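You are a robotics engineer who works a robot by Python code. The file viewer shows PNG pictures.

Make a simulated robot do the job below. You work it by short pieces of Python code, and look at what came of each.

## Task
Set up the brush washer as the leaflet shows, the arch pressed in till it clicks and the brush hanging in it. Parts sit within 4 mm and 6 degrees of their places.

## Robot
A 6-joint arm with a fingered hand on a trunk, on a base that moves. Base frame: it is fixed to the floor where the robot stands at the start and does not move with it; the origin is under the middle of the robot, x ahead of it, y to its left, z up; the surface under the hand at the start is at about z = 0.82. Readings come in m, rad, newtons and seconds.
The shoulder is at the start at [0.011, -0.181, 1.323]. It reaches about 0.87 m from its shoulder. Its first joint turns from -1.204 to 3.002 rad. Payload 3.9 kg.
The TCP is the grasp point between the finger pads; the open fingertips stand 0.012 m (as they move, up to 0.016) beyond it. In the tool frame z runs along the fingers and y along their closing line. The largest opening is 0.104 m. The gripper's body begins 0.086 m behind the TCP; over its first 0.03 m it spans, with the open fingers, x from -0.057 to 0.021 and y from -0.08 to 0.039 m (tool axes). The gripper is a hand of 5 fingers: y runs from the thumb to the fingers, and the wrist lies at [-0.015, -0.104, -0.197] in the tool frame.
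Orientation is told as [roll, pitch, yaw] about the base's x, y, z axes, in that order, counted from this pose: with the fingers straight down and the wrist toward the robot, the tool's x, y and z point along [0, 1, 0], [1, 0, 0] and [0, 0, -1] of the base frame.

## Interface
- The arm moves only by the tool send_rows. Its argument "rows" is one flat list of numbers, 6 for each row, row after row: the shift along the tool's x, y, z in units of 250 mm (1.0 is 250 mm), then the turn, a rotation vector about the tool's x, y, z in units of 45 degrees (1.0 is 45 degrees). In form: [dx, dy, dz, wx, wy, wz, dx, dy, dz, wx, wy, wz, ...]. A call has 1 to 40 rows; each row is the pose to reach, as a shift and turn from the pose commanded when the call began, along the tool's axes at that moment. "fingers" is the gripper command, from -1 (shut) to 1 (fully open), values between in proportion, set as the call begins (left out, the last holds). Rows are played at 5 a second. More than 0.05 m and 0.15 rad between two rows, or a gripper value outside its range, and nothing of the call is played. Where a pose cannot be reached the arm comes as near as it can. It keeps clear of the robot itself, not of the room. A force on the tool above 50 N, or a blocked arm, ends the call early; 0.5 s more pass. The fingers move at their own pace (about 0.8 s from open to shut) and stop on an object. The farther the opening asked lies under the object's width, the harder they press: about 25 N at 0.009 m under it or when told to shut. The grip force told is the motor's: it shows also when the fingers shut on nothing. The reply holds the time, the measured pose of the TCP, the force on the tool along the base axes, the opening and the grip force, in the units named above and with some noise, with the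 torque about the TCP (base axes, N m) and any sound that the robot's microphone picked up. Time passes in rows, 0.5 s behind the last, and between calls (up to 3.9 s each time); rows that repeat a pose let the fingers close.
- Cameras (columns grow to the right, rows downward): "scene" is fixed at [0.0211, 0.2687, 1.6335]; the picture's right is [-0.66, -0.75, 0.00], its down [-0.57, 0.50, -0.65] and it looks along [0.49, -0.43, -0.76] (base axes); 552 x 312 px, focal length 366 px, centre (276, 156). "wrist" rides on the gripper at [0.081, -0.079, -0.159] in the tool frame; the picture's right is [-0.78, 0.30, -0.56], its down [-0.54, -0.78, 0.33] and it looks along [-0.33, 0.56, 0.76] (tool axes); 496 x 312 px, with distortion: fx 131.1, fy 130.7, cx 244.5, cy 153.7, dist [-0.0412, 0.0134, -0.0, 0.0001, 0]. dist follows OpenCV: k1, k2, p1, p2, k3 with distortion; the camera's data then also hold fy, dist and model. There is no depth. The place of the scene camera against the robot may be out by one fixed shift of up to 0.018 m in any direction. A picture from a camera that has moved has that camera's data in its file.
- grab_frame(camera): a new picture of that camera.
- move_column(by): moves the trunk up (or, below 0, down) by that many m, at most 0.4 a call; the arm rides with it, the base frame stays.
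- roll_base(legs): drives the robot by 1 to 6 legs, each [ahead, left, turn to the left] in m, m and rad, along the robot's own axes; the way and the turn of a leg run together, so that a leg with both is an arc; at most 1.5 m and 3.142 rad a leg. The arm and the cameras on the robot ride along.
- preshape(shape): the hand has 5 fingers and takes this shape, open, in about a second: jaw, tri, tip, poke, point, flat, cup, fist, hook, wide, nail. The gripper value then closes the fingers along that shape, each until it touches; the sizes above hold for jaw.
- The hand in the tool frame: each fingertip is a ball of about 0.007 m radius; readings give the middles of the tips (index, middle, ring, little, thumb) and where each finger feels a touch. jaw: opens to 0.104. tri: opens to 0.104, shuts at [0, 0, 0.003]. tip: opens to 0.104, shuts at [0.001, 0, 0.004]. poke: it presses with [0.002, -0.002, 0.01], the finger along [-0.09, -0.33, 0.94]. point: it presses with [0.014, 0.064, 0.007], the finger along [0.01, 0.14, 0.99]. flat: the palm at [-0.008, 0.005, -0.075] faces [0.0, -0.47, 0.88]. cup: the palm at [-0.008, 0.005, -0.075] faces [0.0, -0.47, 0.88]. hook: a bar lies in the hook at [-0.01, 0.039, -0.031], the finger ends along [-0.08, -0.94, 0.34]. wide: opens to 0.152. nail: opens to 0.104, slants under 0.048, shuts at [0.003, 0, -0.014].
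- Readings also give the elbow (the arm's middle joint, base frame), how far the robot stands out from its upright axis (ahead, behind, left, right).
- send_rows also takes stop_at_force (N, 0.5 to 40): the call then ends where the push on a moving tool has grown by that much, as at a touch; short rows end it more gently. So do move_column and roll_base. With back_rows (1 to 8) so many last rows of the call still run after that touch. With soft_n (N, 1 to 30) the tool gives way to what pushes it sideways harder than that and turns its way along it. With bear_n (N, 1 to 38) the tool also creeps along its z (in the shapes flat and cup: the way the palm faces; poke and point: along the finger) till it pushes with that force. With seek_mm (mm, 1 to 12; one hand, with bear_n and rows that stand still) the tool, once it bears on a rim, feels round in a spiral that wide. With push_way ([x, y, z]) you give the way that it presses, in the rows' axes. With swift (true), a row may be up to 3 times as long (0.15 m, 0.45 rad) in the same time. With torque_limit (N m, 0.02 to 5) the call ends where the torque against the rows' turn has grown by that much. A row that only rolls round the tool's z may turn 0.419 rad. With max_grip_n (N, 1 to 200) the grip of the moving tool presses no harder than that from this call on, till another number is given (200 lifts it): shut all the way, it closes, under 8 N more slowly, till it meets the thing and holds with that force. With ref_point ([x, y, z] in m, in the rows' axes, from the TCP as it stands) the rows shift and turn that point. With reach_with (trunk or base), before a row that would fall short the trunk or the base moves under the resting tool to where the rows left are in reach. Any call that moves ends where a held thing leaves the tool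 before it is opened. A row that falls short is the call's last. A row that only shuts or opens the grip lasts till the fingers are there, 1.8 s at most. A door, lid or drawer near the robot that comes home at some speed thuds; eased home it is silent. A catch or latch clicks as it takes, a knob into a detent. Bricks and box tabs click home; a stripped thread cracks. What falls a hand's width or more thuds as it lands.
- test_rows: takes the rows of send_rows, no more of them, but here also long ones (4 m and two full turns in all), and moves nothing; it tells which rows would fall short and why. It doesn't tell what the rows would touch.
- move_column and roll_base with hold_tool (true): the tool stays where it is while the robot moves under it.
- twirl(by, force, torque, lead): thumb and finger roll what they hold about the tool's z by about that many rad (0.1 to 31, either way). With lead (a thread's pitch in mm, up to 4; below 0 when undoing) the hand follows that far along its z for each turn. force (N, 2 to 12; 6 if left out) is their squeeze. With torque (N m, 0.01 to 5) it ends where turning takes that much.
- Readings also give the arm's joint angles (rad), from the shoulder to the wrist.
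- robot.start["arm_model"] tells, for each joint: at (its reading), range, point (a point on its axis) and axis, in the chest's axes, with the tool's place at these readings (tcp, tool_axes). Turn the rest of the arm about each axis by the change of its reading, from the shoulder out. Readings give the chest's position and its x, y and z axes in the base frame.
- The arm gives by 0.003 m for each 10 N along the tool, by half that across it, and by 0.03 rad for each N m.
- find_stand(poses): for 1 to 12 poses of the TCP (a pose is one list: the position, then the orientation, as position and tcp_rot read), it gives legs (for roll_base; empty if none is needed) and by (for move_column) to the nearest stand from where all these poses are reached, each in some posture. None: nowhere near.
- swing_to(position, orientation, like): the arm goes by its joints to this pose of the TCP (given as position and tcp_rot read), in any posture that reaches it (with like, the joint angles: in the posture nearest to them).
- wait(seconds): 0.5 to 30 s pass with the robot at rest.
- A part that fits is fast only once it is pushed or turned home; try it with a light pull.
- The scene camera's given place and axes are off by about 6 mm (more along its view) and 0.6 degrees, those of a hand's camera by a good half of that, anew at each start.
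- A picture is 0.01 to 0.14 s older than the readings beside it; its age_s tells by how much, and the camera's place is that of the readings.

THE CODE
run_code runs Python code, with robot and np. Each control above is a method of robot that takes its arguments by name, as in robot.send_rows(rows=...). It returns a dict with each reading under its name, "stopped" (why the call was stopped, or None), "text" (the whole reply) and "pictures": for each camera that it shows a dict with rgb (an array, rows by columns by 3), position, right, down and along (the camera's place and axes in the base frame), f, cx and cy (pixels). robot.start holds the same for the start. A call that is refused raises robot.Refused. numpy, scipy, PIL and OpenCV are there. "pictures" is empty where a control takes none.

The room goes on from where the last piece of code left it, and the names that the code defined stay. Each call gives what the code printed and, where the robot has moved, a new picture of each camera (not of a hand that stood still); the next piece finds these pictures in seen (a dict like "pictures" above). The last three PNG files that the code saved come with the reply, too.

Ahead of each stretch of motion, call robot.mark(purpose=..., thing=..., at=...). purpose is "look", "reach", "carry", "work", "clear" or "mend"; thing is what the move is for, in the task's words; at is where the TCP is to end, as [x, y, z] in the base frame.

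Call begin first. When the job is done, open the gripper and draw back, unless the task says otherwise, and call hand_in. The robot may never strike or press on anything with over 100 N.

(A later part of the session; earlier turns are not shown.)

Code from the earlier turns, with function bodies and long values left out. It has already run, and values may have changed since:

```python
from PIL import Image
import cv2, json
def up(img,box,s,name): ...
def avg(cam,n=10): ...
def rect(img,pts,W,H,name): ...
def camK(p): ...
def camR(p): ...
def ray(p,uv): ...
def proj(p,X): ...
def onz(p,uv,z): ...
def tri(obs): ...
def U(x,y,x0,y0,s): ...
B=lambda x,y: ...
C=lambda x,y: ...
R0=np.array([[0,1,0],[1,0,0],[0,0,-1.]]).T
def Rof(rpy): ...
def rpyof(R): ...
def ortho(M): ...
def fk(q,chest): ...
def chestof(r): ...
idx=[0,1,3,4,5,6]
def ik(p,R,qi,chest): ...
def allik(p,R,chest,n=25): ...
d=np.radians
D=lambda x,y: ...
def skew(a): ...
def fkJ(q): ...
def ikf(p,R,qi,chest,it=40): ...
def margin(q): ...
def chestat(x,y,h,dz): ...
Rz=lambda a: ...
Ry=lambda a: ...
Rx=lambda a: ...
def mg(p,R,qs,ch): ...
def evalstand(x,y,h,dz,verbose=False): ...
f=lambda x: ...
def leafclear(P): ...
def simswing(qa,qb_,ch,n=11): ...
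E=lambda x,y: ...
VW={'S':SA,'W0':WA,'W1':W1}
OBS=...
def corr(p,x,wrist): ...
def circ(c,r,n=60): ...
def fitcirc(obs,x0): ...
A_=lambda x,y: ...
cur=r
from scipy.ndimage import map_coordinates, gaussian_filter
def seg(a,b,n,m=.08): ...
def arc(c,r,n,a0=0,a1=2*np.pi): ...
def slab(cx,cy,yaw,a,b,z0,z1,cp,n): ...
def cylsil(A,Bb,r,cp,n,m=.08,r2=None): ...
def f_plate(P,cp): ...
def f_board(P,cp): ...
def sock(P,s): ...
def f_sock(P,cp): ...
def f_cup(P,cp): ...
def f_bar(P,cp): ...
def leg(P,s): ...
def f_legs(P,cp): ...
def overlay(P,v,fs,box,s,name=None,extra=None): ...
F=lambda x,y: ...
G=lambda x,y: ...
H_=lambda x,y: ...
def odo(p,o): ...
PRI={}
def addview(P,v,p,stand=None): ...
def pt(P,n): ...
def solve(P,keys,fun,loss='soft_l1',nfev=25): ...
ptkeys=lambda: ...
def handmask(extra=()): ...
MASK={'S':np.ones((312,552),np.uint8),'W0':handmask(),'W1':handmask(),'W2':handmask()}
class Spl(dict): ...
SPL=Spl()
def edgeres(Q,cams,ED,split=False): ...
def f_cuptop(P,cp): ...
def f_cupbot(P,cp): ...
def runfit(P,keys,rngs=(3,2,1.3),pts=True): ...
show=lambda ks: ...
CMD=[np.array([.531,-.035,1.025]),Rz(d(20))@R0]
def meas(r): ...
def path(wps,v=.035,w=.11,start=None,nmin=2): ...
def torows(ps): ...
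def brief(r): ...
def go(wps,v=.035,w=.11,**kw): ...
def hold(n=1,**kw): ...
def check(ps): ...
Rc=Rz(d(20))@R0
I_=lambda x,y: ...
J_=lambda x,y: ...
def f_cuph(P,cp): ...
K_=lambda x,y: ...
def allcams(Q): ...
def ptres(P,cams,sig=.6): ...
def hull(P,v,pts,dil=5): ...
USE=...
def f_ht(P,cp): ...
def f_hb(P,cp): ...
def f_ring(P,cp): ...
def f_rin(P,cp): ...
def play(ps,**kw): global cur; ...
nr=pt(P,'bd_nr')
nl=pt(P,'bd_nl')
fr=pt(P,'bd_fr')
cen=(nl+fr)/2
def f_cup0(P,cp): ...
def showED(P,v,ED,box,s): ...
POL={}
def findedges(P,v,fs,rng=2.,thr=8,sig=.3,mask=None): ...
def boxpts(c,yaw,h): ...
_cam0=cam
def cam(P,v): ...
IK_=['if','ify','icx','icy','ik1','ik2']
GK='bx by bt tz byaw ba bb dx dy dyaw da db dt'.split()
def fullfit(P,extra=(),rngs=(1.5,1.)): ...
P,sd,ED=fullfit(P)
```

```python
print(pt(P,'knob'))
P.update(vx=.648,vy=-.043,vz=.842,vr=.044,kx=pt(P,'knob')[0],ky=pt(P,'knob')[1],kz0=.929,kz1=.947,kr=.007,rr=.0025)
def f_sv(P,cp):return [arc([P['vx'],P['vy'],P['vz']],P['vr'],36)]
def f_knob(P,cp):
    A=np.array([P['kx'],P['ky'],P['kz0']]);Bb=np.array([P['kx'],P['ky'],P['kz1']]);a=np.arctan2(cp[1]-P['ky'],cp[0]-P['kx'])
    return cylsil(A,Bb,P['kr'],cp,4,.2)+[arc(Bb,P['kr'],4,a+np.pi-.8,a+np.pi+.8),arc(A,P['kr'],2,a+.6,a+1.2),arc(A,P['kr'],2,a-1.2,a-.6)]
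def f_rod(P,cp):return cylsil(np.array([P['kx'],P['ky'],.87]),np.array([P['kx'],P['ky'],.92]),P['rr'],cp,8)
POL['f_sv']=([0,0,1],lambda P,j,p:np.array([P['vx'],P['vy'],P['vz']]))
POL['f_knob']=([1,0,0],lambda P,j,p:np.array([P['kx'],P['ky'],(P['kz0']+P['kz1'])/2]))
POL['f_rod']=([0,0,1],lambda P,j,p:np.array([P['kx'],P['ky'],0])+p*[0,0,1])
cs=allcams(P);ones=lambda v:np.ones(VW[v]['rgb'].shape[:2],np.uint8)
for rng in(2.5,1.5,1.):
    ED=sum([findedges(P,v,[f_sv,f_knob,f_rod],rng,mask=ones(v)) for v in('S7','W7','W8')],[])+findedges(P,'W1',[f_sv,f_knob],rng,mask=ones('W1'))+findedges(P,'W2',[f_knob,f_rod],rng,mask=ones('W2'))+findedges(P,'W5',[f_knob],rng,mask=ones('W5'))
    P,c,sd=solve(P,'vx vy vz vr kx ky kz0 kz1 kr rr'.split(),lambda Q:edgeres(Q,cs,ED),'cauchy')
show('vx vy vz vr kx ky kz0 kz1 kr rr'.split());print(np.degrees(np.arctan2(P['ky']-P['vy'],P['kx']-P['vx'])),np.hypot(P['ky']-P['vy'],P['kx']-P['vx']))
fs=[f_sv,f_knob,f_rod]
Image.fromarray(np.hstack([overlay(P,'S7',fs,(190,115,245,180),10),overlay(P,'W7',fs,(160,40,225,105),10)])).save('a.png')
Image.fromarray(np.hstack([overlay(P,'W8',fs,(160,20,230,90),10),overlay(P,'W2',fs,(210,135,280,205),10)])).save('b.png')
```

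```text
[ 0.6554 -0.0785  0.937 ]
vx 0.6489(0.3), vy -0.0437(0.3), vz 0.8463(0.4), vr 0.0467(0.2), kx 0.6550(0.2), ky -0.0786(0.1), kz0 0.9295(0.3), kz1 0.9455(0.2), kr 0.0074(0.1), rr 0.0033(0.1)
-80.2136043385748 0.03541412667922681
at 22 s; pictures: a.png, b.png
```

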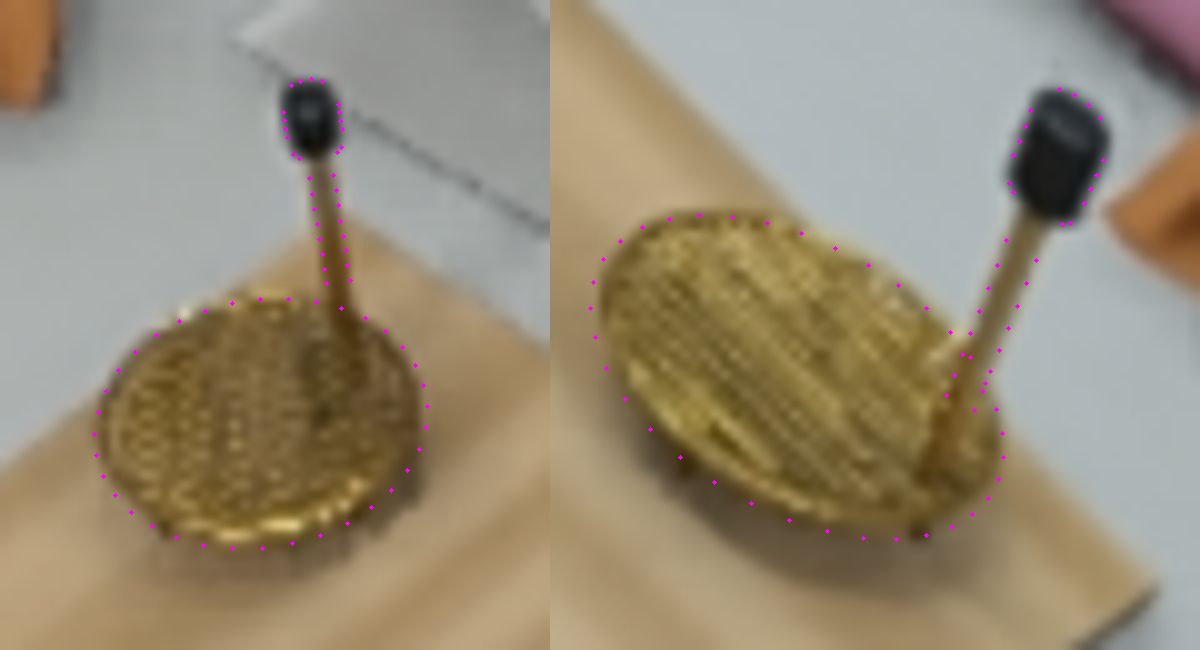

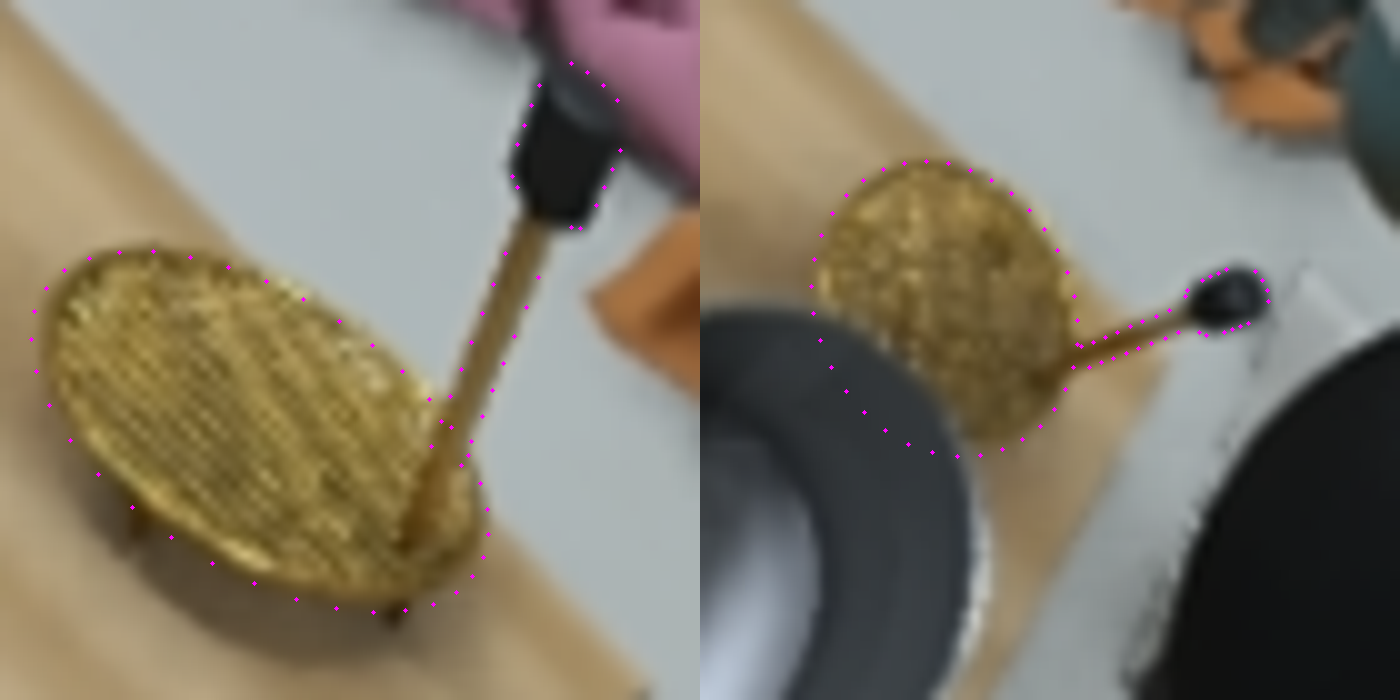

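```python
def handbox(yo,z0=.011):return np.array([[x,y,z] for x in(-.058,-.017,.024) for y in(-yo,0,yo) for z in(z0,-.04,-.085,-.129)]+[[.081,-.079,-.159]])
def simpath(ps,HB,qs=None):
    q=np.array(cur['joint angles']) if qs is None else qs;ch=chestof(cur);o=[]
    for p,R in ps:
        q,e=ikf(p,R,q,ch);o.append((round(leafclear(p+HB@R.T),3),round(margin(q),2),round(e,3),np.round(q[idx],2).tolist()))
    for a in o:print(a)
Rs=Rz(d(-35))@R0;knob=np.array([.655,-.0786,.9405])
p0=CMD[0].copy()
ps=path([(p0+[0,0,.045],Rc),(np.array([.57,-.19,.995]),Rz(d(-5))@R0),(np.array([.645,-.082,1.0]),Rs)],v=.04)
simpath(ps,handbox(.085,0));check(ps)
print(leafclear(knob+handbox(.06)@Rs.T))
```

```text
(np.float64(0.059), np.float64(0.93), np.float64(0.0), [-0.17, 1.14, 1.59, 1.17, -0.76, -0.05])
(np.float64(0.073), np.float64(0.87), np.float64(0.0), [-0.25, 1.28, 1.64, 1.24, -0.7, 0.04])
(np.float64(0.081), np.float64(0.8), np.float64(0.0), [-0.29, 1.32, 1.72, 1.09, -0.69, 0.31])
(np.float64(0.078), np.float64(0.74), np.float64(0.0), [-0.15, 1.18, 1.78, 0.89, -0.91, 0.45])
(np.float64(0.066), np.float64(0.71), np.float64(0.0), [0.03, 0.96, 1.81, 0.69, -1.16, 0.5])
(np.float64(0.053), np.float64(0.67), np.float64(0.0), [0.18, 0.76, 1.8, 0.49, -1.34, 0.51])
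(np.float64(0.041), np.float64(0.56), np.float64(0.0), [0.28, 0.61, 1.75, 0.3, -1.45, 0.53])
(np.float64(0.03), np.float64(0.5), np.float64(0.0), [0.38, 0.47, 1.68, 0.13, -1.51, 0.56])
(np.float64(0.026), np.float64(0.48), np.float64(0.0), [0.47, 0.35, 1.59, -0.04, -1.53, 0.6])
(np.float64(0.022), np.float64(0.48), np.float64(0.0), [0.55, 0.26, 1.47, -0.18, -1.53, 0.67])
(np.float64(0.015), np.float64(0.49), np.float64(0.0), [0.62, 0.19, 1.36, -0.29, -1.52, 0.74])
(np.float64(0.015), np.float64(0.5), np.float64(0.0), [0.66, 0.17, 1.3, -0.33, -1.51, 0.78])
every row is in reach
fingertips at the last pose, as now bent (base frame): [[0.697, -0.111, 0.998], [0.686, -0.124, 0.994], [0.674, -0.136, 0.998], [0.664, -0.148, 1.017], [0.598, -0.049, 0.997]]
0.005738732313482963
at 22 s; pictures: scene, wrist
```

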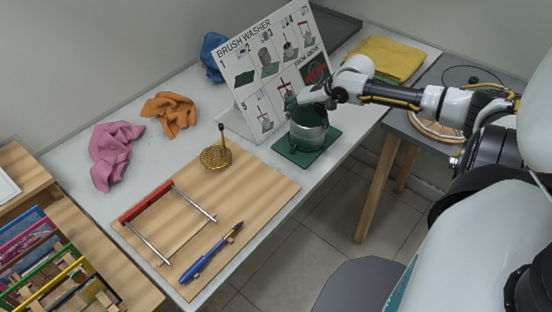

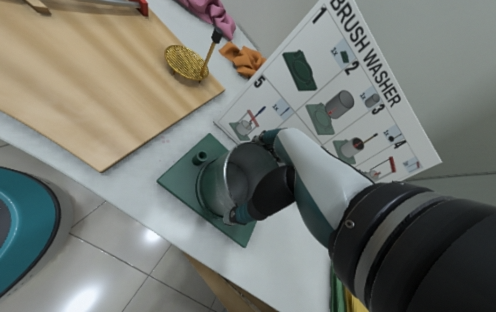

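```python
ch=chestof(cur)
print(tri([(cam(P,'S'),B(792,174)),(cam(P,'W0'),C(362,470)),(cam(P,'W7'),K_(486,207))]),pt(P,'leafTL'))
for a in(-30,-20,-10,0):
    o=[]
    for p,yw in(([.655,-.0786,.94],a),([.655,-.0786,1.055],a),([.571,-.29,1.06],a+90),([.571,-.29,.948],a+90)):
        q,e=ikf(p,Rz(d(yw))@R0,np.array([.6,.2,0,1.3,.3,-1.5,0]),ch,80);o.append((round(margin(q),2),round(e,3),np.round(q[idx],2).tolist()))
    print(a,round(leafclear(knob+handbox(.05)@(Rz(d(a))@R0).T),3),round(leafclear(knob+handbox(.074)@(Rz(d(a))@R0).T),3),round(leafclear(np.array([.571,-.29,.948])+handbox(.074)@(Rz(d(a+90))@R0).T),3));[print('   ',x) for x in o]
```

```text
(array([ 0.6198, -0.1748,  0.8251]), [[0.3, 0.4], [0.0, -0.2], [0.3, -0.2]]) [ 0.7671 -0.1478  1.0862]
-30 0.011 0.011 0.035
    (np.float64(0.57), np.float64(0.0), [0.62, 0.17, 1.17, -0.3, -1.31, 0.77])
    (np.float64(0.42), np.float64(0.0), [0.75, 0.18, 1.34, -0.28, -1.59, 0.65])
    (np.float64(0.4), np.float64(0.0), [0.6, 1.02, 1.17, 1.42, -1.6, -0.99])
    (np.float64(0.54), np.float64(0.0), [0.56, 0.89, 0.96, 1.33, -1.46, -1.21])
-20 0.013 0.001 0.039
    (np.float64(0.6), np.float64(0.0), [0.59, 0.2, 1.23, -0.18, -1.28, 0.59])
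    (np.float64(0.44), np.float64(0.0), [0.72, 0.22, 1.4, -0.15, -1.57, 0.5])
    (np.float64(0.24), np.float64(0.0), [0.76, 0.95, 1.01, 1.33, -1.77, -1.22])
    (np.float64(0.4), np.float64(0.0), [0.76, 0.83, 0.72, 1.22, -1.6, -1.47])
-10 0.016 0.012 0.045
    (np.float64(0.64), np.float64(0.0), [0.57, 0.24, 1.27, -0.04, -1.25, 0.41])
    (np.float64(0.46), np.float64(0.0), [0.7, 0.27, 1.44, -0.01, -1.55, 0.36])
    (np.float64(0.11), np.float64(0.0), [0.94, 0.87, 0.8, 1.18, -1.9, -1.46])
    (np.float64(0.0), np.float64(0.015), [1.24, 0.74, 0.04, 0.83, -1.61, -1.95])
0 0.021 0.016 0.053
    (np.float64(0.68), np.float64(0.0), [0.56, 0.28, 1.3, 0.11, -1.23, 0.22])
    (np.float64(0.48), np.float64(0.0), [0.69, 0.32, 1.46, 0.14, -1.53, 0.22])
    (np.float64(0.04), np.float64(0.004), [1.19, 0.79, 0.47, 0.91, -1.97, -1.79])
    (np.float64(0.02), np.float64(0.037), [1.24, 0.71, 0.06, 0.77, -1.71, -2.09])
at 22 s; pictures: none, as the robot has not moved
```

```python
Rs=Rz(d(-25))@R0
p0=CMD[0].copy();p1=np.array([.56,-.17,.995])
ps=[tuple(CMD)]*2+path([(p0+[0,0,.045],Rc),(p1,Rz(d(0))@R0)],v=.035)
robot.mark(purpose='clear',thing='cup',at=p1.tolist())
r=play(ps,fingers=.72)
robot.mark(purpose='reach',thing='sieve',at=knob.tolist())
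r=robot.preshape(shape='tri');brief(r);cur=r
W10,_=avg('wrist',10);S10,_=avg('scene',10);addview(P,'W10',W10);VW['S10']=S10
P.update(hx=P['bx'],hy=P['by'],hz=P['bt']+.091,hbx=0,hby=0,hh=.091,cr=.0515)
overlay(P,'W10',[f_ht,f_plate,f_sv,f_knob],(60,60,310,290),5,'a.png');overlay(P,'S10',[f_ht,f_plate,f_sv,f_knob],(190,80,370,190),7,'b.png')
```

```text
{'stopped': None, 't': 25.1, 'position': [0.5574, -0.1685, 0.9954], 'tcp_rot': [-0.001, 0.0, -0.002], 'wrist_force': [-0.3, -0.5, 0.0], 'ft_torque': [-0.01, 0.0, 0.0], 'grip_width': 0.1314, 'grasp_force': 0.1, 'joint angles': [0.168, 0.719, 0.0, 1.874, 0.468, -1.388, 0.482]}
fingertips: [[0.0058, 0.0718, -0.0059], [-0.0113, 0.072, -0.0032], [-0.0279, 0.0724, -0.0085], [-0.043, 0.069, -0.0283], [-0.0001, -0.0728, -0.0065]]
joints allow a turn about the tool's z of: [1.571, -1.745]
{'stopped': None, 't': 26.1, 'position': [0.5569, -0.1687, 0.9951], 'tcp_rot': [0.0, 0.0, 0.0], 'wrist_force': [0.2, 0.2, -0.3], 'ft_torque': [0.02, 0.02, 0.02], 'grip_width': 0.103, 'grasp_force': 0.1, 'joint angles': [0.166, 0.719, 0.0, 1.876, 0.469, -1.388, 0.482]}
fingertips: [[0.0088, 0.0594, 0.0037], [-0.0082, 0.0604, 0.0046], [-0.0243, -0.0069, -0.0497], [-0.037, -0.0081, -0.0562], [0.0003, -0.0601, 0.0023]]
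at 26 s; pictures: scene, wrist, a.png, b.png
```

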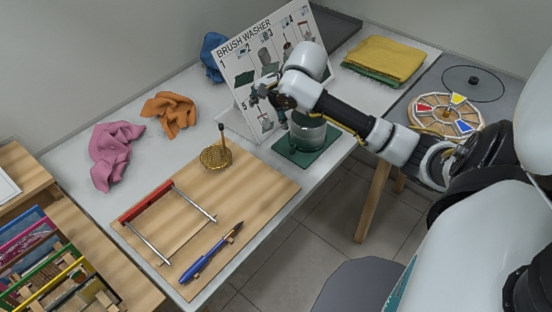

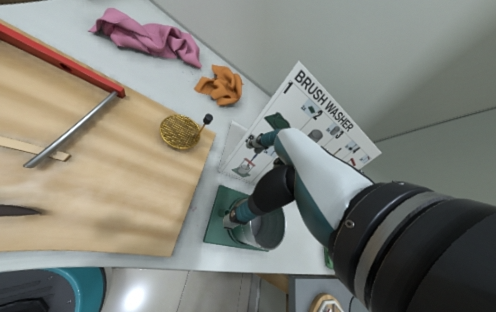

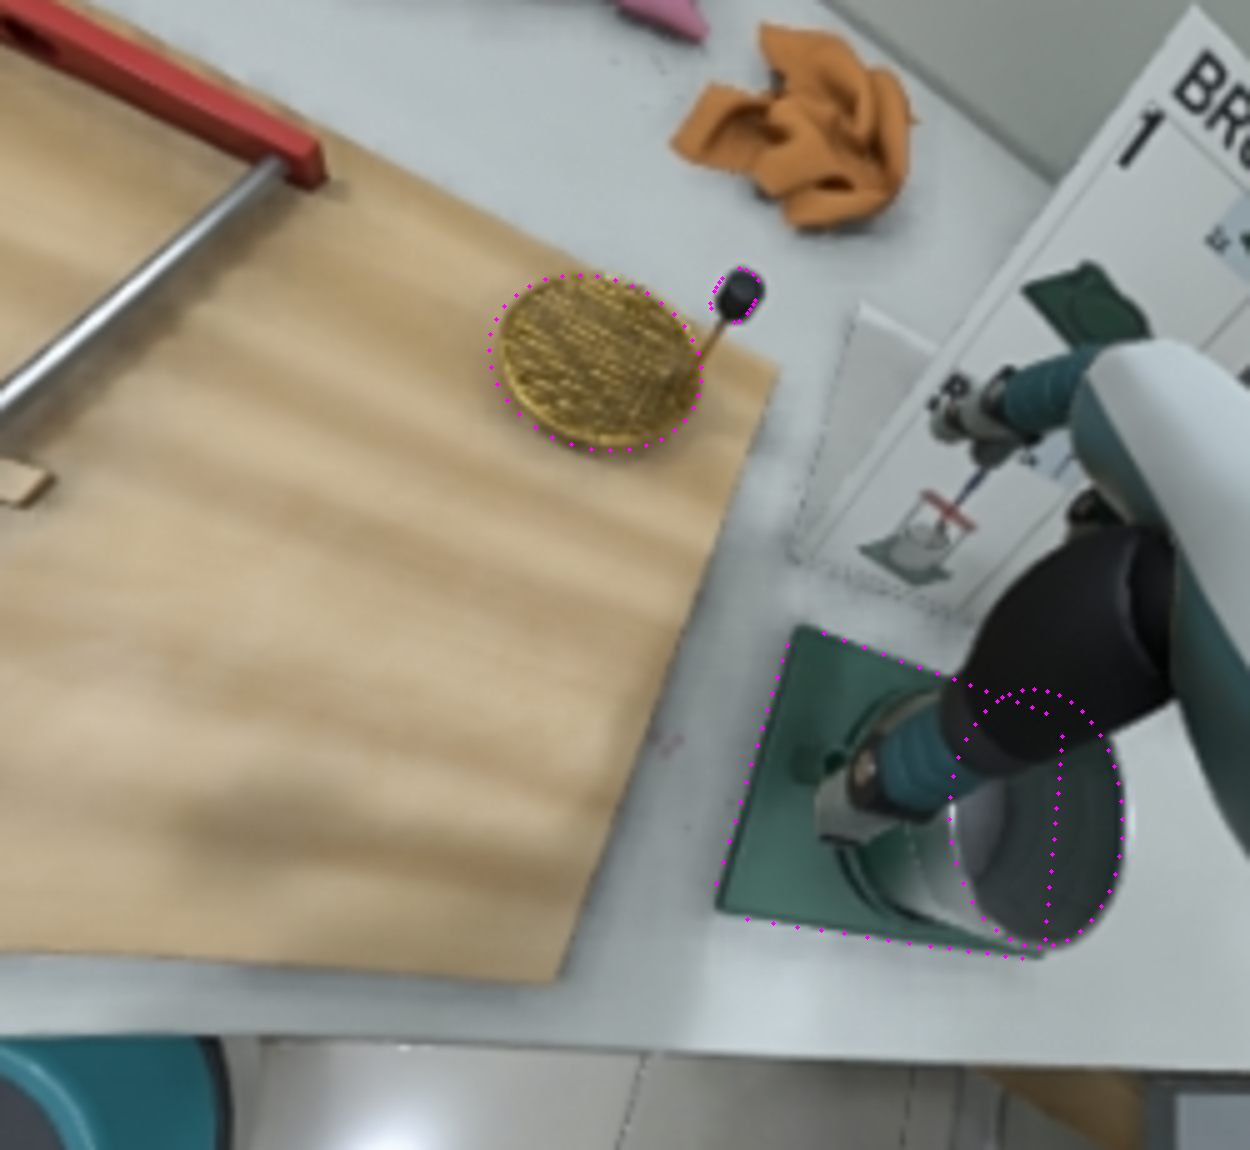

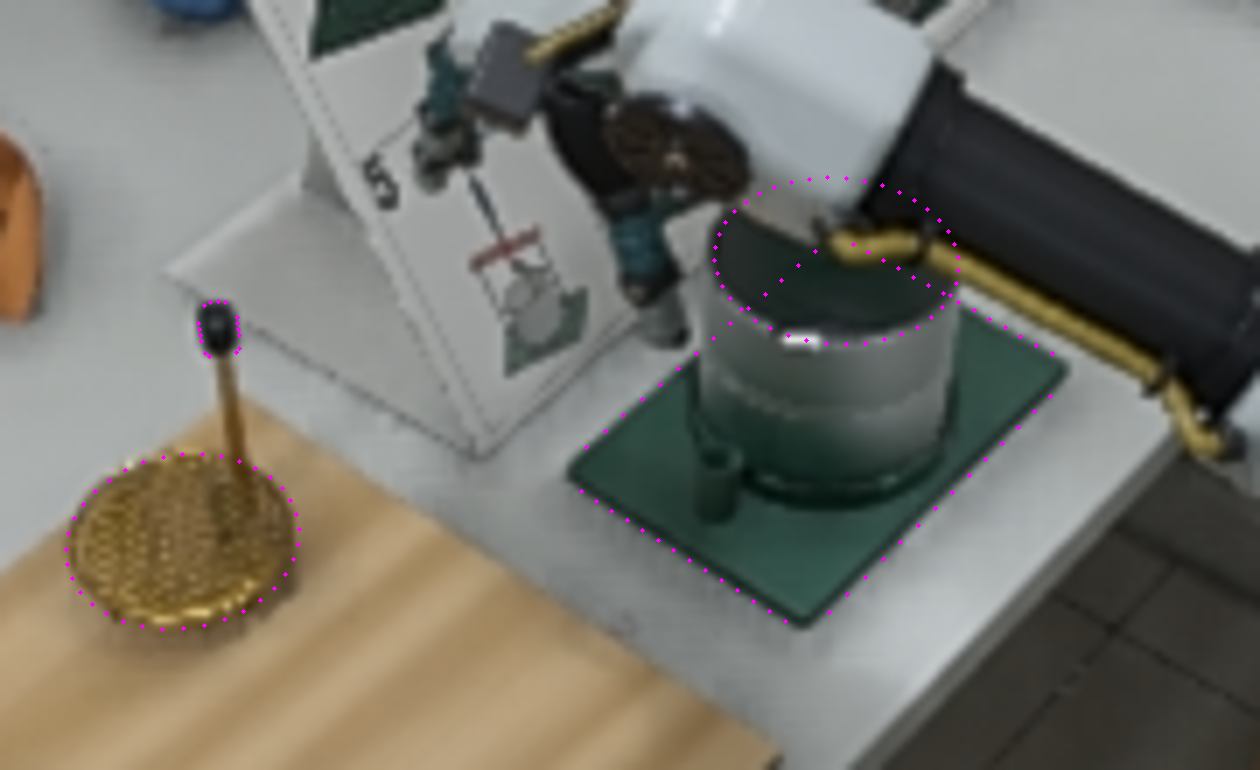

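```python
CMD[0]=np.array([.5571,-.1686,.9952])
ps=path([(np.array([.615,-.10,.995]),Rz(d(-15))@R0),(knob+[0,0,.032],Rs)],v=.03);check(ps)
r=play(ps,fingers=2*.042/.104-1)
W11,_=avg('wrist',10);S11,_=avg('scene',10);addview(P,'W11',W11);VW['S11']=S11
pm,Rm=meas(r);tips=pm+np.array(r['fingertips'])@Rm.T
overlay(P,'W11',[f_sv,f_knob,f_rod],(170,100,300,230),9,'a.png',tips);overlay(P,'S11',[f_sv,f_knob],(180,80,270,180),10,'b.png',tips)
```

```text
every row is in reach
fingertips at the last pose, as now bent (base frame): [[0.715, -0.097, 0.968], [0.708, -0.113, 0.967], [0.641, -0.1, 1.02], [0.635, -0.11, 1.027], [0.603, -0.055, 0.969]]
{'stopped': None, 't': 28.8, 'position': [0.6581, -0.0802, 0.9722], 'tcp_rot': [-0.004, -0.002, -0.432], 'wrist_force': [-0.1, 0.0, 0.7], 'ft_torque': [0.04, -0.01, -0.04], 'grip_width': 0.0411, 'grasp_force': 0.0, 'joint angles': [0.63, 0.187, 0.0, 1.276, -0.236, -1.386, 0.641]}
fingertips: [[0.0093, 0.0282, 0.004], [-0.0094, 0.0281, 0.0045], [-0.0254, -0.0072, -0.0558], [-0.0362, -0.0075, -0.0622], [0.0002, -0.0291, 0.0024]]
joints allow a turn about the tool's z of: [1.047, -1.745]
at 29 s; pictures: scene, wrist, a.png, b.png
```

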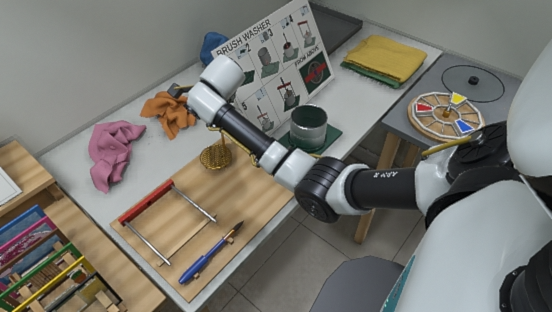

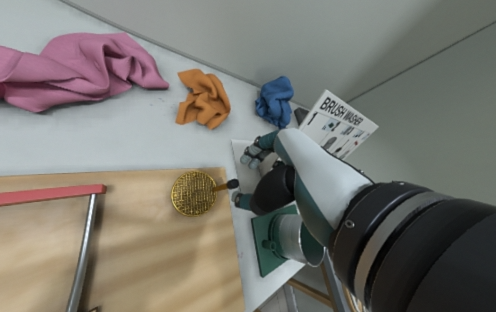

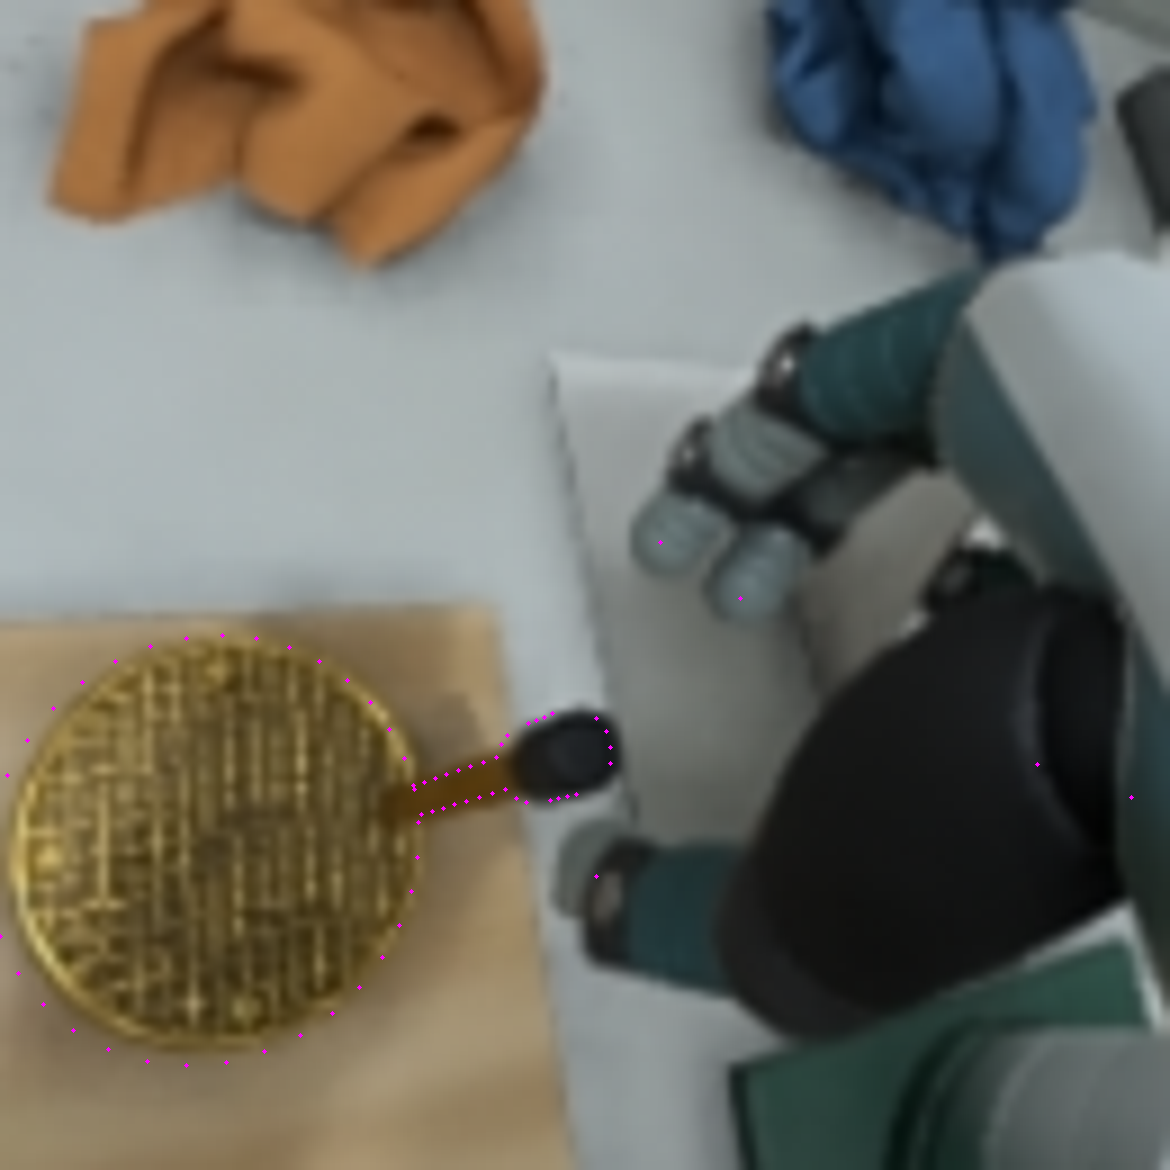

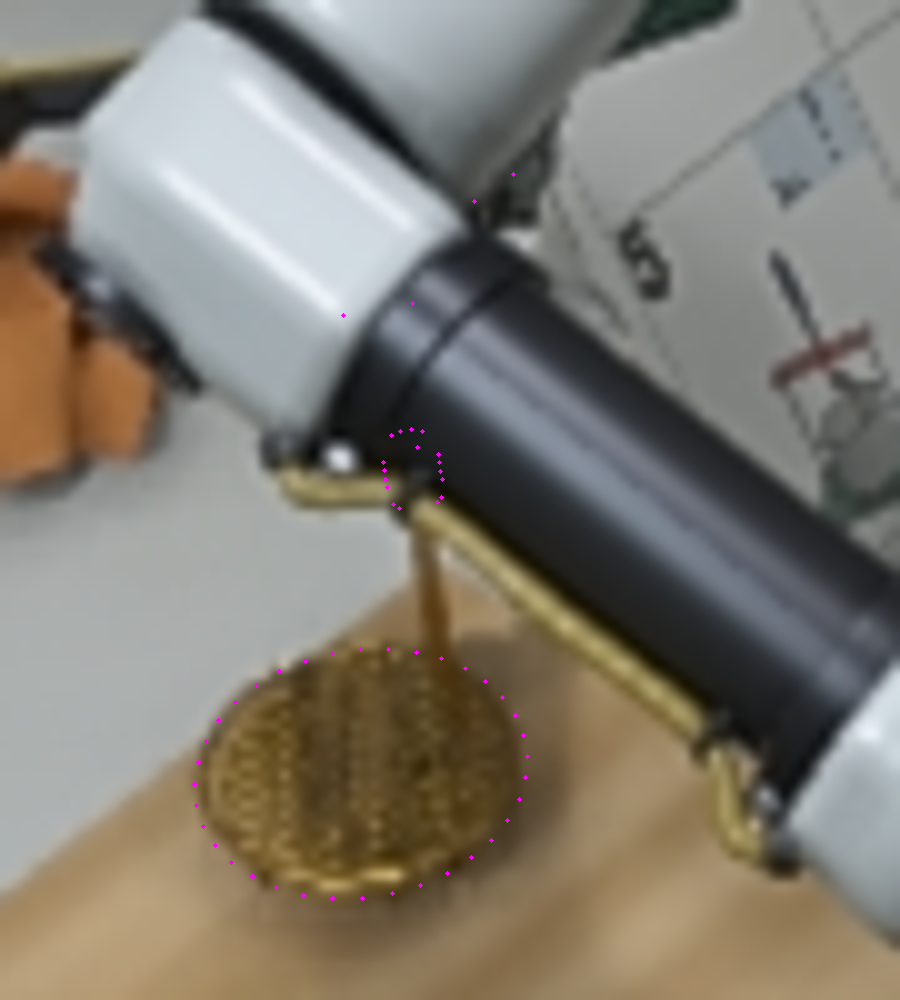

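```python
CMD[0]=np.array([.6579,-.080,.9723])
r=go([(np.array([.6552,-.0788,.9408]),Rs)],v=.016)
W12,_=avg('wrist',6);addview(P,'W12',W12)
pm,Rm=meas(r);tips=pm+np.array(r['fingertips'])@Rm.T
im1=overlay(P,'W12',[f_sv,f_knob,f_rod],(170,130,290,230),6,None,tips)
uvk=proj(cam(P,'W12'),[[P['kx'],P['ky'],.9375]])[0];dark=W12['rgb'][int(uvk[1]+.5),int(uvk[0]+.5)];print(dark)
if dark.max()<70 and np.linalg.norm(pm-[.6552,-.0788,.9408])<.004:
    r=hold(1,fingers=-1,max_grip_n=12)
W13,_=avg('wrist',8);addview(P,'W13',W13)
pm,Rm=meas(r);tips=pm+np.array(r['fingertips'])@Rm.T
Image.fromarray(np.hstack([im1,overlay(P,'W13',[f_sv,f_knob,f_rod],(170,130,290,230),6,None,tips)])).save('a.png')
```

```text
{'stopped': None, 't': 29.8, 'position': [0.6538, -0.0791, 0.9395], 'tcp_rot': [-0.004, -0.002, -0.432], 'wrist_force': [-0.3, 0.1, 0.0], 'ft_torque': [0.0, -0.01, 0.01], 'grip_width': 0.0411, 'grasp_force': 0.1, 'joint angles': [0.588, 0.178, 0.0, 1.237, -0.25, -1.312, 0.67]}
fingertips: [[0.0093, 0.0282, 0.004], [-0.0094, 0.0281, 0.0045], [-0.0254, -0.0072, -0.0558], [-0.0362, -0.0075, -0.0622], [0.0002, -0.0291, 0.0024]]
joints allow a turn about the tool's z of: [1.047, -1.745]
[27 28 27]
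{'stopped': None, 't': 31.5, 'position': [0.6554, -0.0787, 0.9406], 'tcp_rot': [-0.004, -0.002, -0.432], 'wrist_force': [-0.4, -1.3, 0.4], 'ft_torque': [0.01, -0.02, 0.0], 'grip_width': 0.009, 'grasp_force': 12.1, 'joint angles': [0.59, 0.178, 0.0, 1.236, -0.25, -1.311, 0.67]}
mean force: [0.2, 0.03, 0.26]
fingertips: [[0.009, 0.0071, 0.004], [-0.008, 0.0102, 0.0032], [-0.0249, -0.0072, -0.0583], [-0.0362, -0.0078, -0.0645], [-0.0002, -0.0135, 0.0022]]
touch: [[0.0055, 0.003, 0.0039], [-0.0067, 0.0059, 0.0038], -, -, [-0.0005, -0.0078, 0.002]]
joints allow a turn about the tool's z of: [1.047, -1.745]
at 32 s; pictures: scene, wrist, a.png
```

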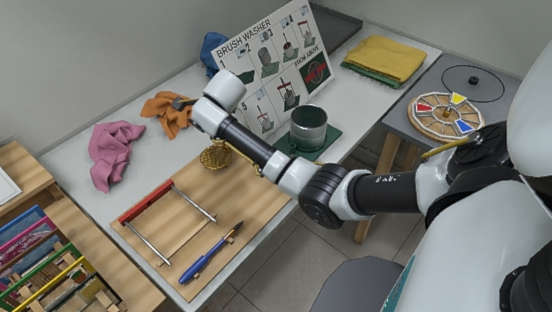

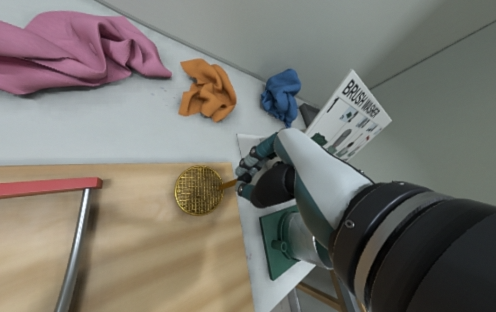

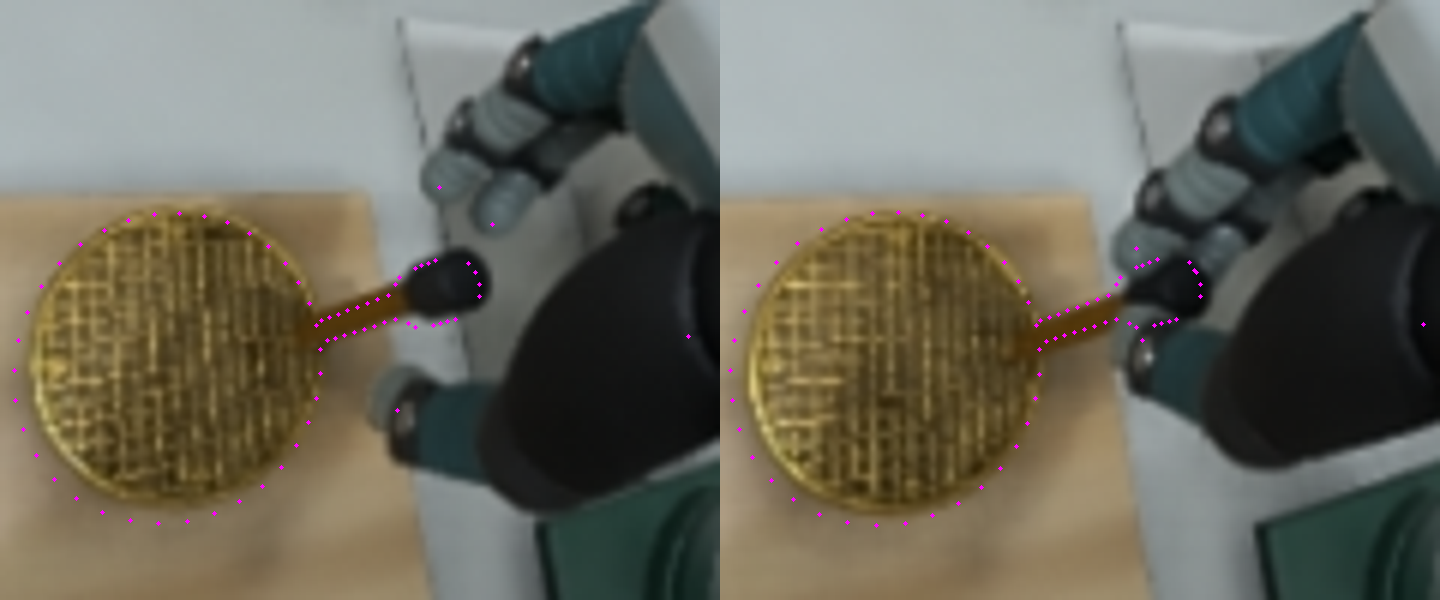

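```python
Rp=Rz(d(65))@R0;p0=CMD[0].copy()
ps=path([(p0+[-.002,0,.045],Rs),(np.array([.615,-.14,1.052]),Rz(d(5))@R0),(np.array([.58,-.24,1.062]),Rz(d(48))@R0),(np.array([.5715,-.2905,1.056]),Rp)],v=.032,w=.12)
simpath(ps,handbox(.05));check(ps)
robot.mark(purpose='carry',thing='sieve',at=[.5715,-.2905,.949])
r=play(ps)
W14,_=avg('wrist',12);S14,_=avg('scene',12);addview(P,'W14',W14);VW['S14']=S14
pm,Rm=meas(r)
P.update(kx=pm[0],ky=pm[1],kz0=pm[2]-.011,kz1=pm[2]+.005,vx=pm[0]-.0335*np.cos(d(9)),vy=pm[1]-.0335*np.sin(d(9)),vz=pm[2]-.0925,vr=.045)
overlay(P,'W14',[f_sv,f_ht,f_plate],(150,120,290,260),8,'a.png');overlay(P,'S14',[f_sv,f_ht,f_plate],(250,40,370,180),8,'b.png')
```

```text
(np.float64(0.012), np.float64(0.59), np.float64(0.0), [0.61, 0.19, 1.25, -0.23, -1.34, 0.66])
(np.float64(0.023), np.float64(0.59), np.float64(0.0), [0.63, 0.2, 1.3, -0.22, -1.41, 0.64])
(np.float64(0.03), np.float64(0.55), np.float64(0.0), [0.62, 0.23, 1.39, -0.13, -1.46, 0.53])
(np.float64(0.041), np.float64(0.5), np.float64(0.0), [0.6, 0.31, 1.5, 0.0, -1.51, 0.42])
(np.float64(0.051), np.float64(0.46), np.float64(0.0), [0.56, 0.41, 1.59, 0.17, -1.54, 0.34])
(np.float64(0.059), np.float64(0.46), np.float64(0.0), [0.52, 0.52, 1.66, 0.35, -1.54, 0.27])
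(np.float64(0.066), np.float64(0.5), np.float64(0.0), [0.48, 0.63, 1.69, 0.53, -1.51, 0.2])
(np.float64(0.071), np.float64(0.55), np.float64(0.0), [0.44, 0.74, 1.7, 0.7, -1.46, 0.12])
(np.float64(0.074), np.float64(0.6), np.float64(0.0), [0.41, 0.84, 1.69, 0.87, -1.41, 0.01])
(np.float64(0.078), np.float64(0.64), np.float64(0.0), [0.39, 0.92, 1.65, 1.04, -1.37, -0.12])
(np.float64(0.082), np.float64(0.66), np.float64(0.0), [0.39, 0.99, 1.6, 1.18, -1.35, -0.28])
(np.float64(0.086), np.float64(0.63), np.float64(0.0), [0.41, 1.03, 1.52, 1.31, -1.37, -0.46])
(np.float64(0.091), np.float64(0.57), np.float64(0.0), [0.46, 1.04, 1.42, 1.39, -1.44, -0.65])
(np.float64(0.096), np.float64(0.47), np.float64(0.0), [0.53, 1.03, 1.3, 1.43, -1.53, -0.85])
(np.float64(0.099), np.float64(0.38), np.float64(0.0), [0.62, 1.01, 1.17, 1.42, -1.63, -1.02])
(np.float64(0.101), np.float64(0.33), np.float64(0.0), [0.67, 0.99, 1.09, 1.39, -1.68, -1.11])
every row is in reach
fingertips at the last pose, as now bent (base frame): [[0.566, -0.281, 1.051], [0.584, -0.285, 1.051], [0.591, -0.307, 1.113], [0.601, -0.313, 1.119], [0.566, -0.302, 1.053]]
{'stopped': None, 't': 35.9, 'position': [0.5711, -0.2917, 1.0555], 'tcp_rot': [0.002, 0.002, 1.137], 'wrist_force': [0.2, 0.1, -1.0], 'ft_torque': [-0.01, -0.01, -0.05], 'grip_width': 0.006, 'grasp_force': 11.8, 'joint angles': [0.639, 1.005, 0.0, 1.143, 1.419, -1.67, -1.08]}
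fingertips: [[0.0082, 0.0049, 0.0037], [-0.0099, 0.0098, 0.0036], [-0.0251, -0.0046, -0.0658], [-0.0366, -0.0066, -0.0714], [-0.0002, -0.0135, 0.0022]]
touch: [[0.0038, 0.0028, 0.0043], [-0.007, 0.0058, 0.0038], -, -, [-0.0007, -0.0078, 0.0029]]
joints allow a turn about the tool's z of: [0.873, -0.349]
at 36 s; pictures: scene, wrist, a.png, b.png
```

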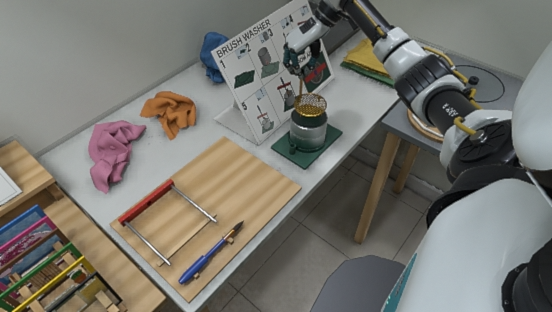

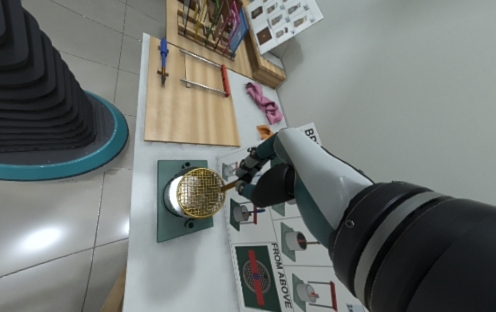

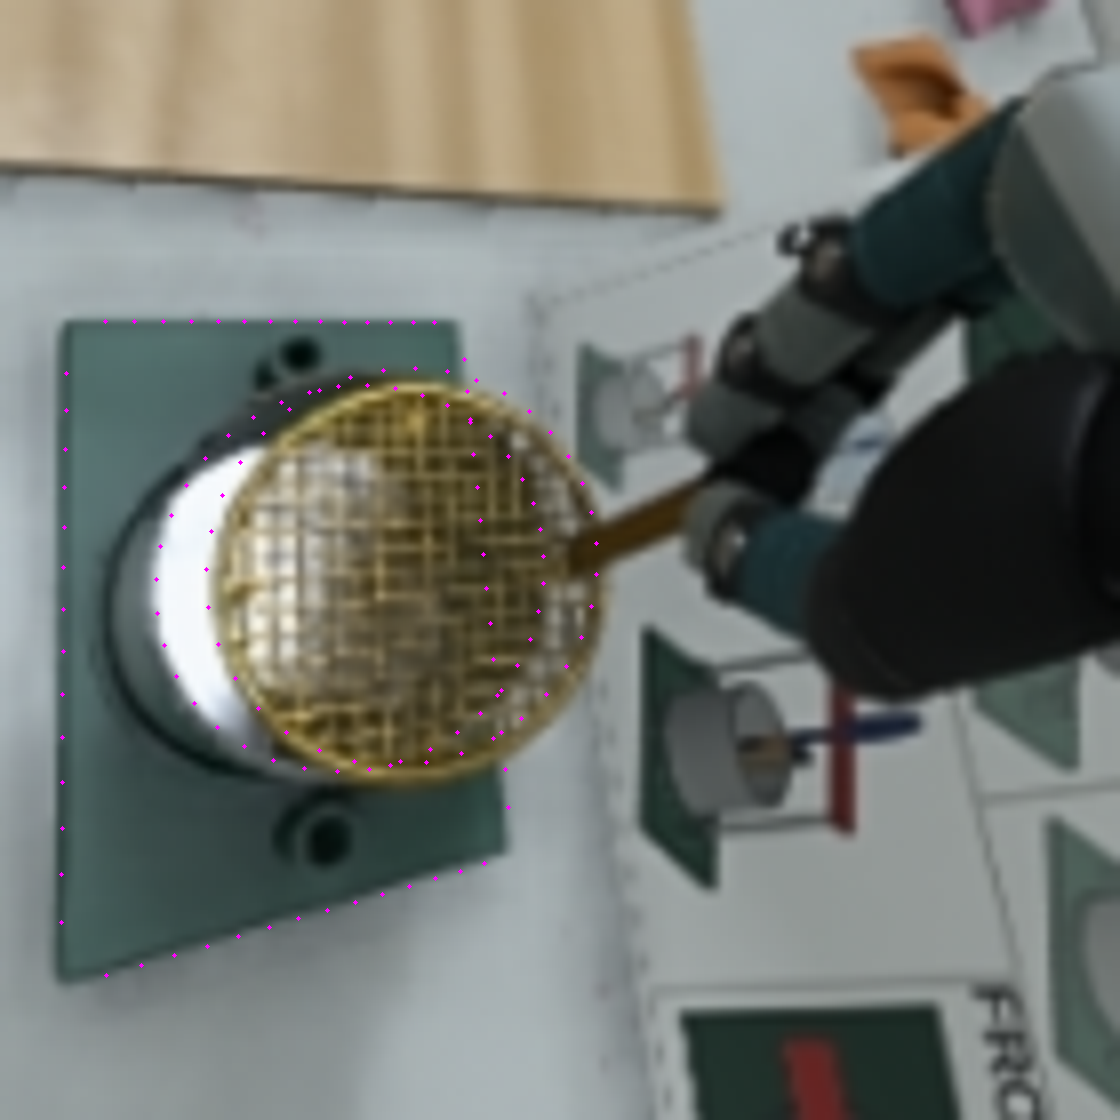

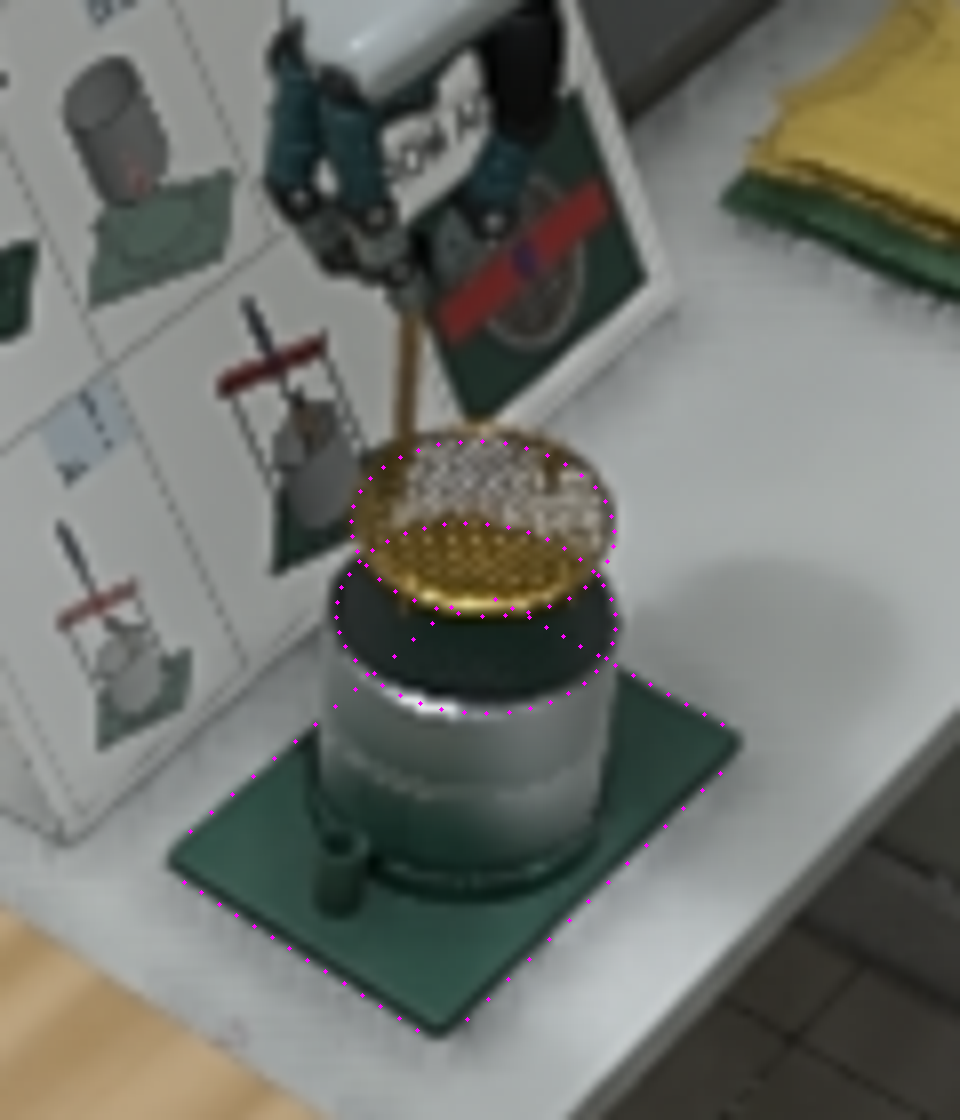

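```python
def viewfit(P,v,fs,mask):
    for rng in(2.,1.2):
        ED=findedges(P,v,fs,rng,mask=mask)
        P,c,sd=solve(P,[v+'_%d'%i for i in range(6)],lambda Q:edgeres(Q,{v:cam(Q,v)},ED),'cauchy')
    print(v,np.round([P[v+'_%d'%i]*1000 for i in range(6)],1),round(c,1),sum(len(e[3]) for e in ED));return P
def cuphull(v):return hull(P,v,np.vstack([circ([P['bx'],P['by'],z],.056) for z in(.833,.926)]),3)
def sockhull(v):
    m=ones(v)
    for sg in(1,-1):m=m*hull(P,v,np.vstack([circ(sock(P,sg),.009),circ(sock(P,sg)-[0,0,.033],.009)]),3)
    return m
def partsmask(v):
    m=ones(v)
    for pts in(boxpts([.64,.172,.842],.155,[.008,.083,.015]),boxpts([.42,.12,.845],.155,[.012,.105,.012])):
        cc=(pts-cam(P,v)['position'])@camR(cam(P,v))
        if (cc[:,2]>.01).all() and (np.hypot(cc[:,0],cc[:,1])<2.7*cc[:,2]).all():m=m*hull(P,v,pts,3)
    return m
for v in('W10','W11','W12','W13','W14'):
    for i in(3,4,5):PRI[v+'_%d'%i]=(0,.003)
    for i in(0,1,2):PRI[v+'_%d'%i]=(0,.001)
    sv=circ([P['vx'],P['vy'],P['vz']],.05) if v=='W14' else np.vstack([circ([.649,-.044,z],.048) for z in(.83,.85)])
    MASK[v]=handmask()*cuphull(v)*sockhull(v)*partsmask(v)*hull(P,v,sv,3);USE[v]=[f_plate,f_board]
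L_=lambda x,y:U(x,y,150,120,8)
OBS['sockL']['W14']=L_(299,354);OBS['sockR']['W14']=L_(326,837)
for k in IK_:P[k]=0.
P,sd,ED=fullfit(P,(),(2.,1.2,1.))
for n in('sockL','sockR'):print(pt(P,n),{v:np.round(proj(cam(P,v),pt(P,n))[0]-uv,1).tolist() for v,uv in OBS[n].items()})
```

```text
cost 178.31705105167543 n 1237
bx 0.5344(1.3), by -0.2970(1.1), bt 0.8331(3.4), tz 0.8251(3.4), byaw 0.1428(2.7), ba 0.0648(0.2), bb 0.0950(0.3), dx 0.5372(1.4), dy 0.0563(1.4), dyaw 0.1486(2.5), da 0.1509(0.4), db 0.2014(0.6), dt 0.8284(3.4), s0 -0.0058(3.0), w0 -0.0000(2.1), s1 0.0035(3.8), w1 0.0015(1.6), s2 0.0028(3.7), w2 -0.0009(2.7), s3 0.0034(3.0), w3 -0.0022(1.9), s4 -0.0034(2.5), w4 -0.0020(1.7), s5 -0.0004(2.2), w5 -0.0016(2.2), o0x 0.0035(1.9), o0y -0.0013(2.2), o0h 0.0003(3.4)
[('S', 'f_plate', 0, 14, 0.18, 0.03), ('S', 'f_plate', 1, 14, 0.2, 0.06), ('W2', 'f_board', 2, 7, -0.21, 0.36), ('W3', 'f_plate', 2, 3, -0.33, 0.13), ('W10', 'f_plate', 0, 14, -0.23, 0.06), ('W10', 'f_board', 2, 29, -0.38, 0.39), ('W14', 'f_board', 3, 18, -0.19, 0.18)]
W0 [-0.1  0.1  0.3 -2.9 -0.3 -0.9]
W1 [ 2.5  3.7  0.1 -3.2  2.4  0.7]
W2 [-0.   2.1 -0.1  0.2 -2.5 -0.5]
W3 [ 0.3  0.2 -0.1 -0.4 -3.4 -1.8]
W4 [-0.  -0.6 -0.5  0.  -0.1  0.8]
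W5 [-0.1 -0.3 -0.  -0.4 -4.   0.1]
W6 [-0.  0. -0.  0.  0. -0.]
W7 [-0.1  0.3 -0.1  0.8 -0.4 -1.1]
W8 [ 0.2 -0.2  1.9  2.1  2.3 -0.1]
W10 [-1.4 -0.4 -0.6  0.3  0.1 -0.4]
W11 [ 0.2 -0.1  0.3 -0.1  0.6  3.8]
W12 [-0.2  1.7  0.6  0.1 -0.2 -0.4]
W13 [-0.1 -0.1 -0.3 -2.1 -0.3 -0.1]
W14 [-0.   4.   0.2  8.2  0.6  6.2]
[ 0.5241 -0.2243  0.8638] {'S': [0.1, 0.0], 'W0': [-0.1, 0.2], 'W1': [1.2, -0.2], 'W2': [0.2, -0.0], 'W3': [-0.1, -0.1], 'W4': [0.6, -0.2], 'W7': [-0.3, 0.2], 'W14': [-0.1, -0.0]}
[ 0.5448 -0.3675  0.8659] {'S': [0.0, 0.2], 'W0': [-0.3, 0.0], 'W1': [-0.1, -0.1], 'W2': [1.0, 0.2], 'W3': [-0.4, -0.2], 'W4': [0.6, 0.5], 'W14': [0.3, 0.1]}
at 36 s; pictures: none, as the robot has not moved
```

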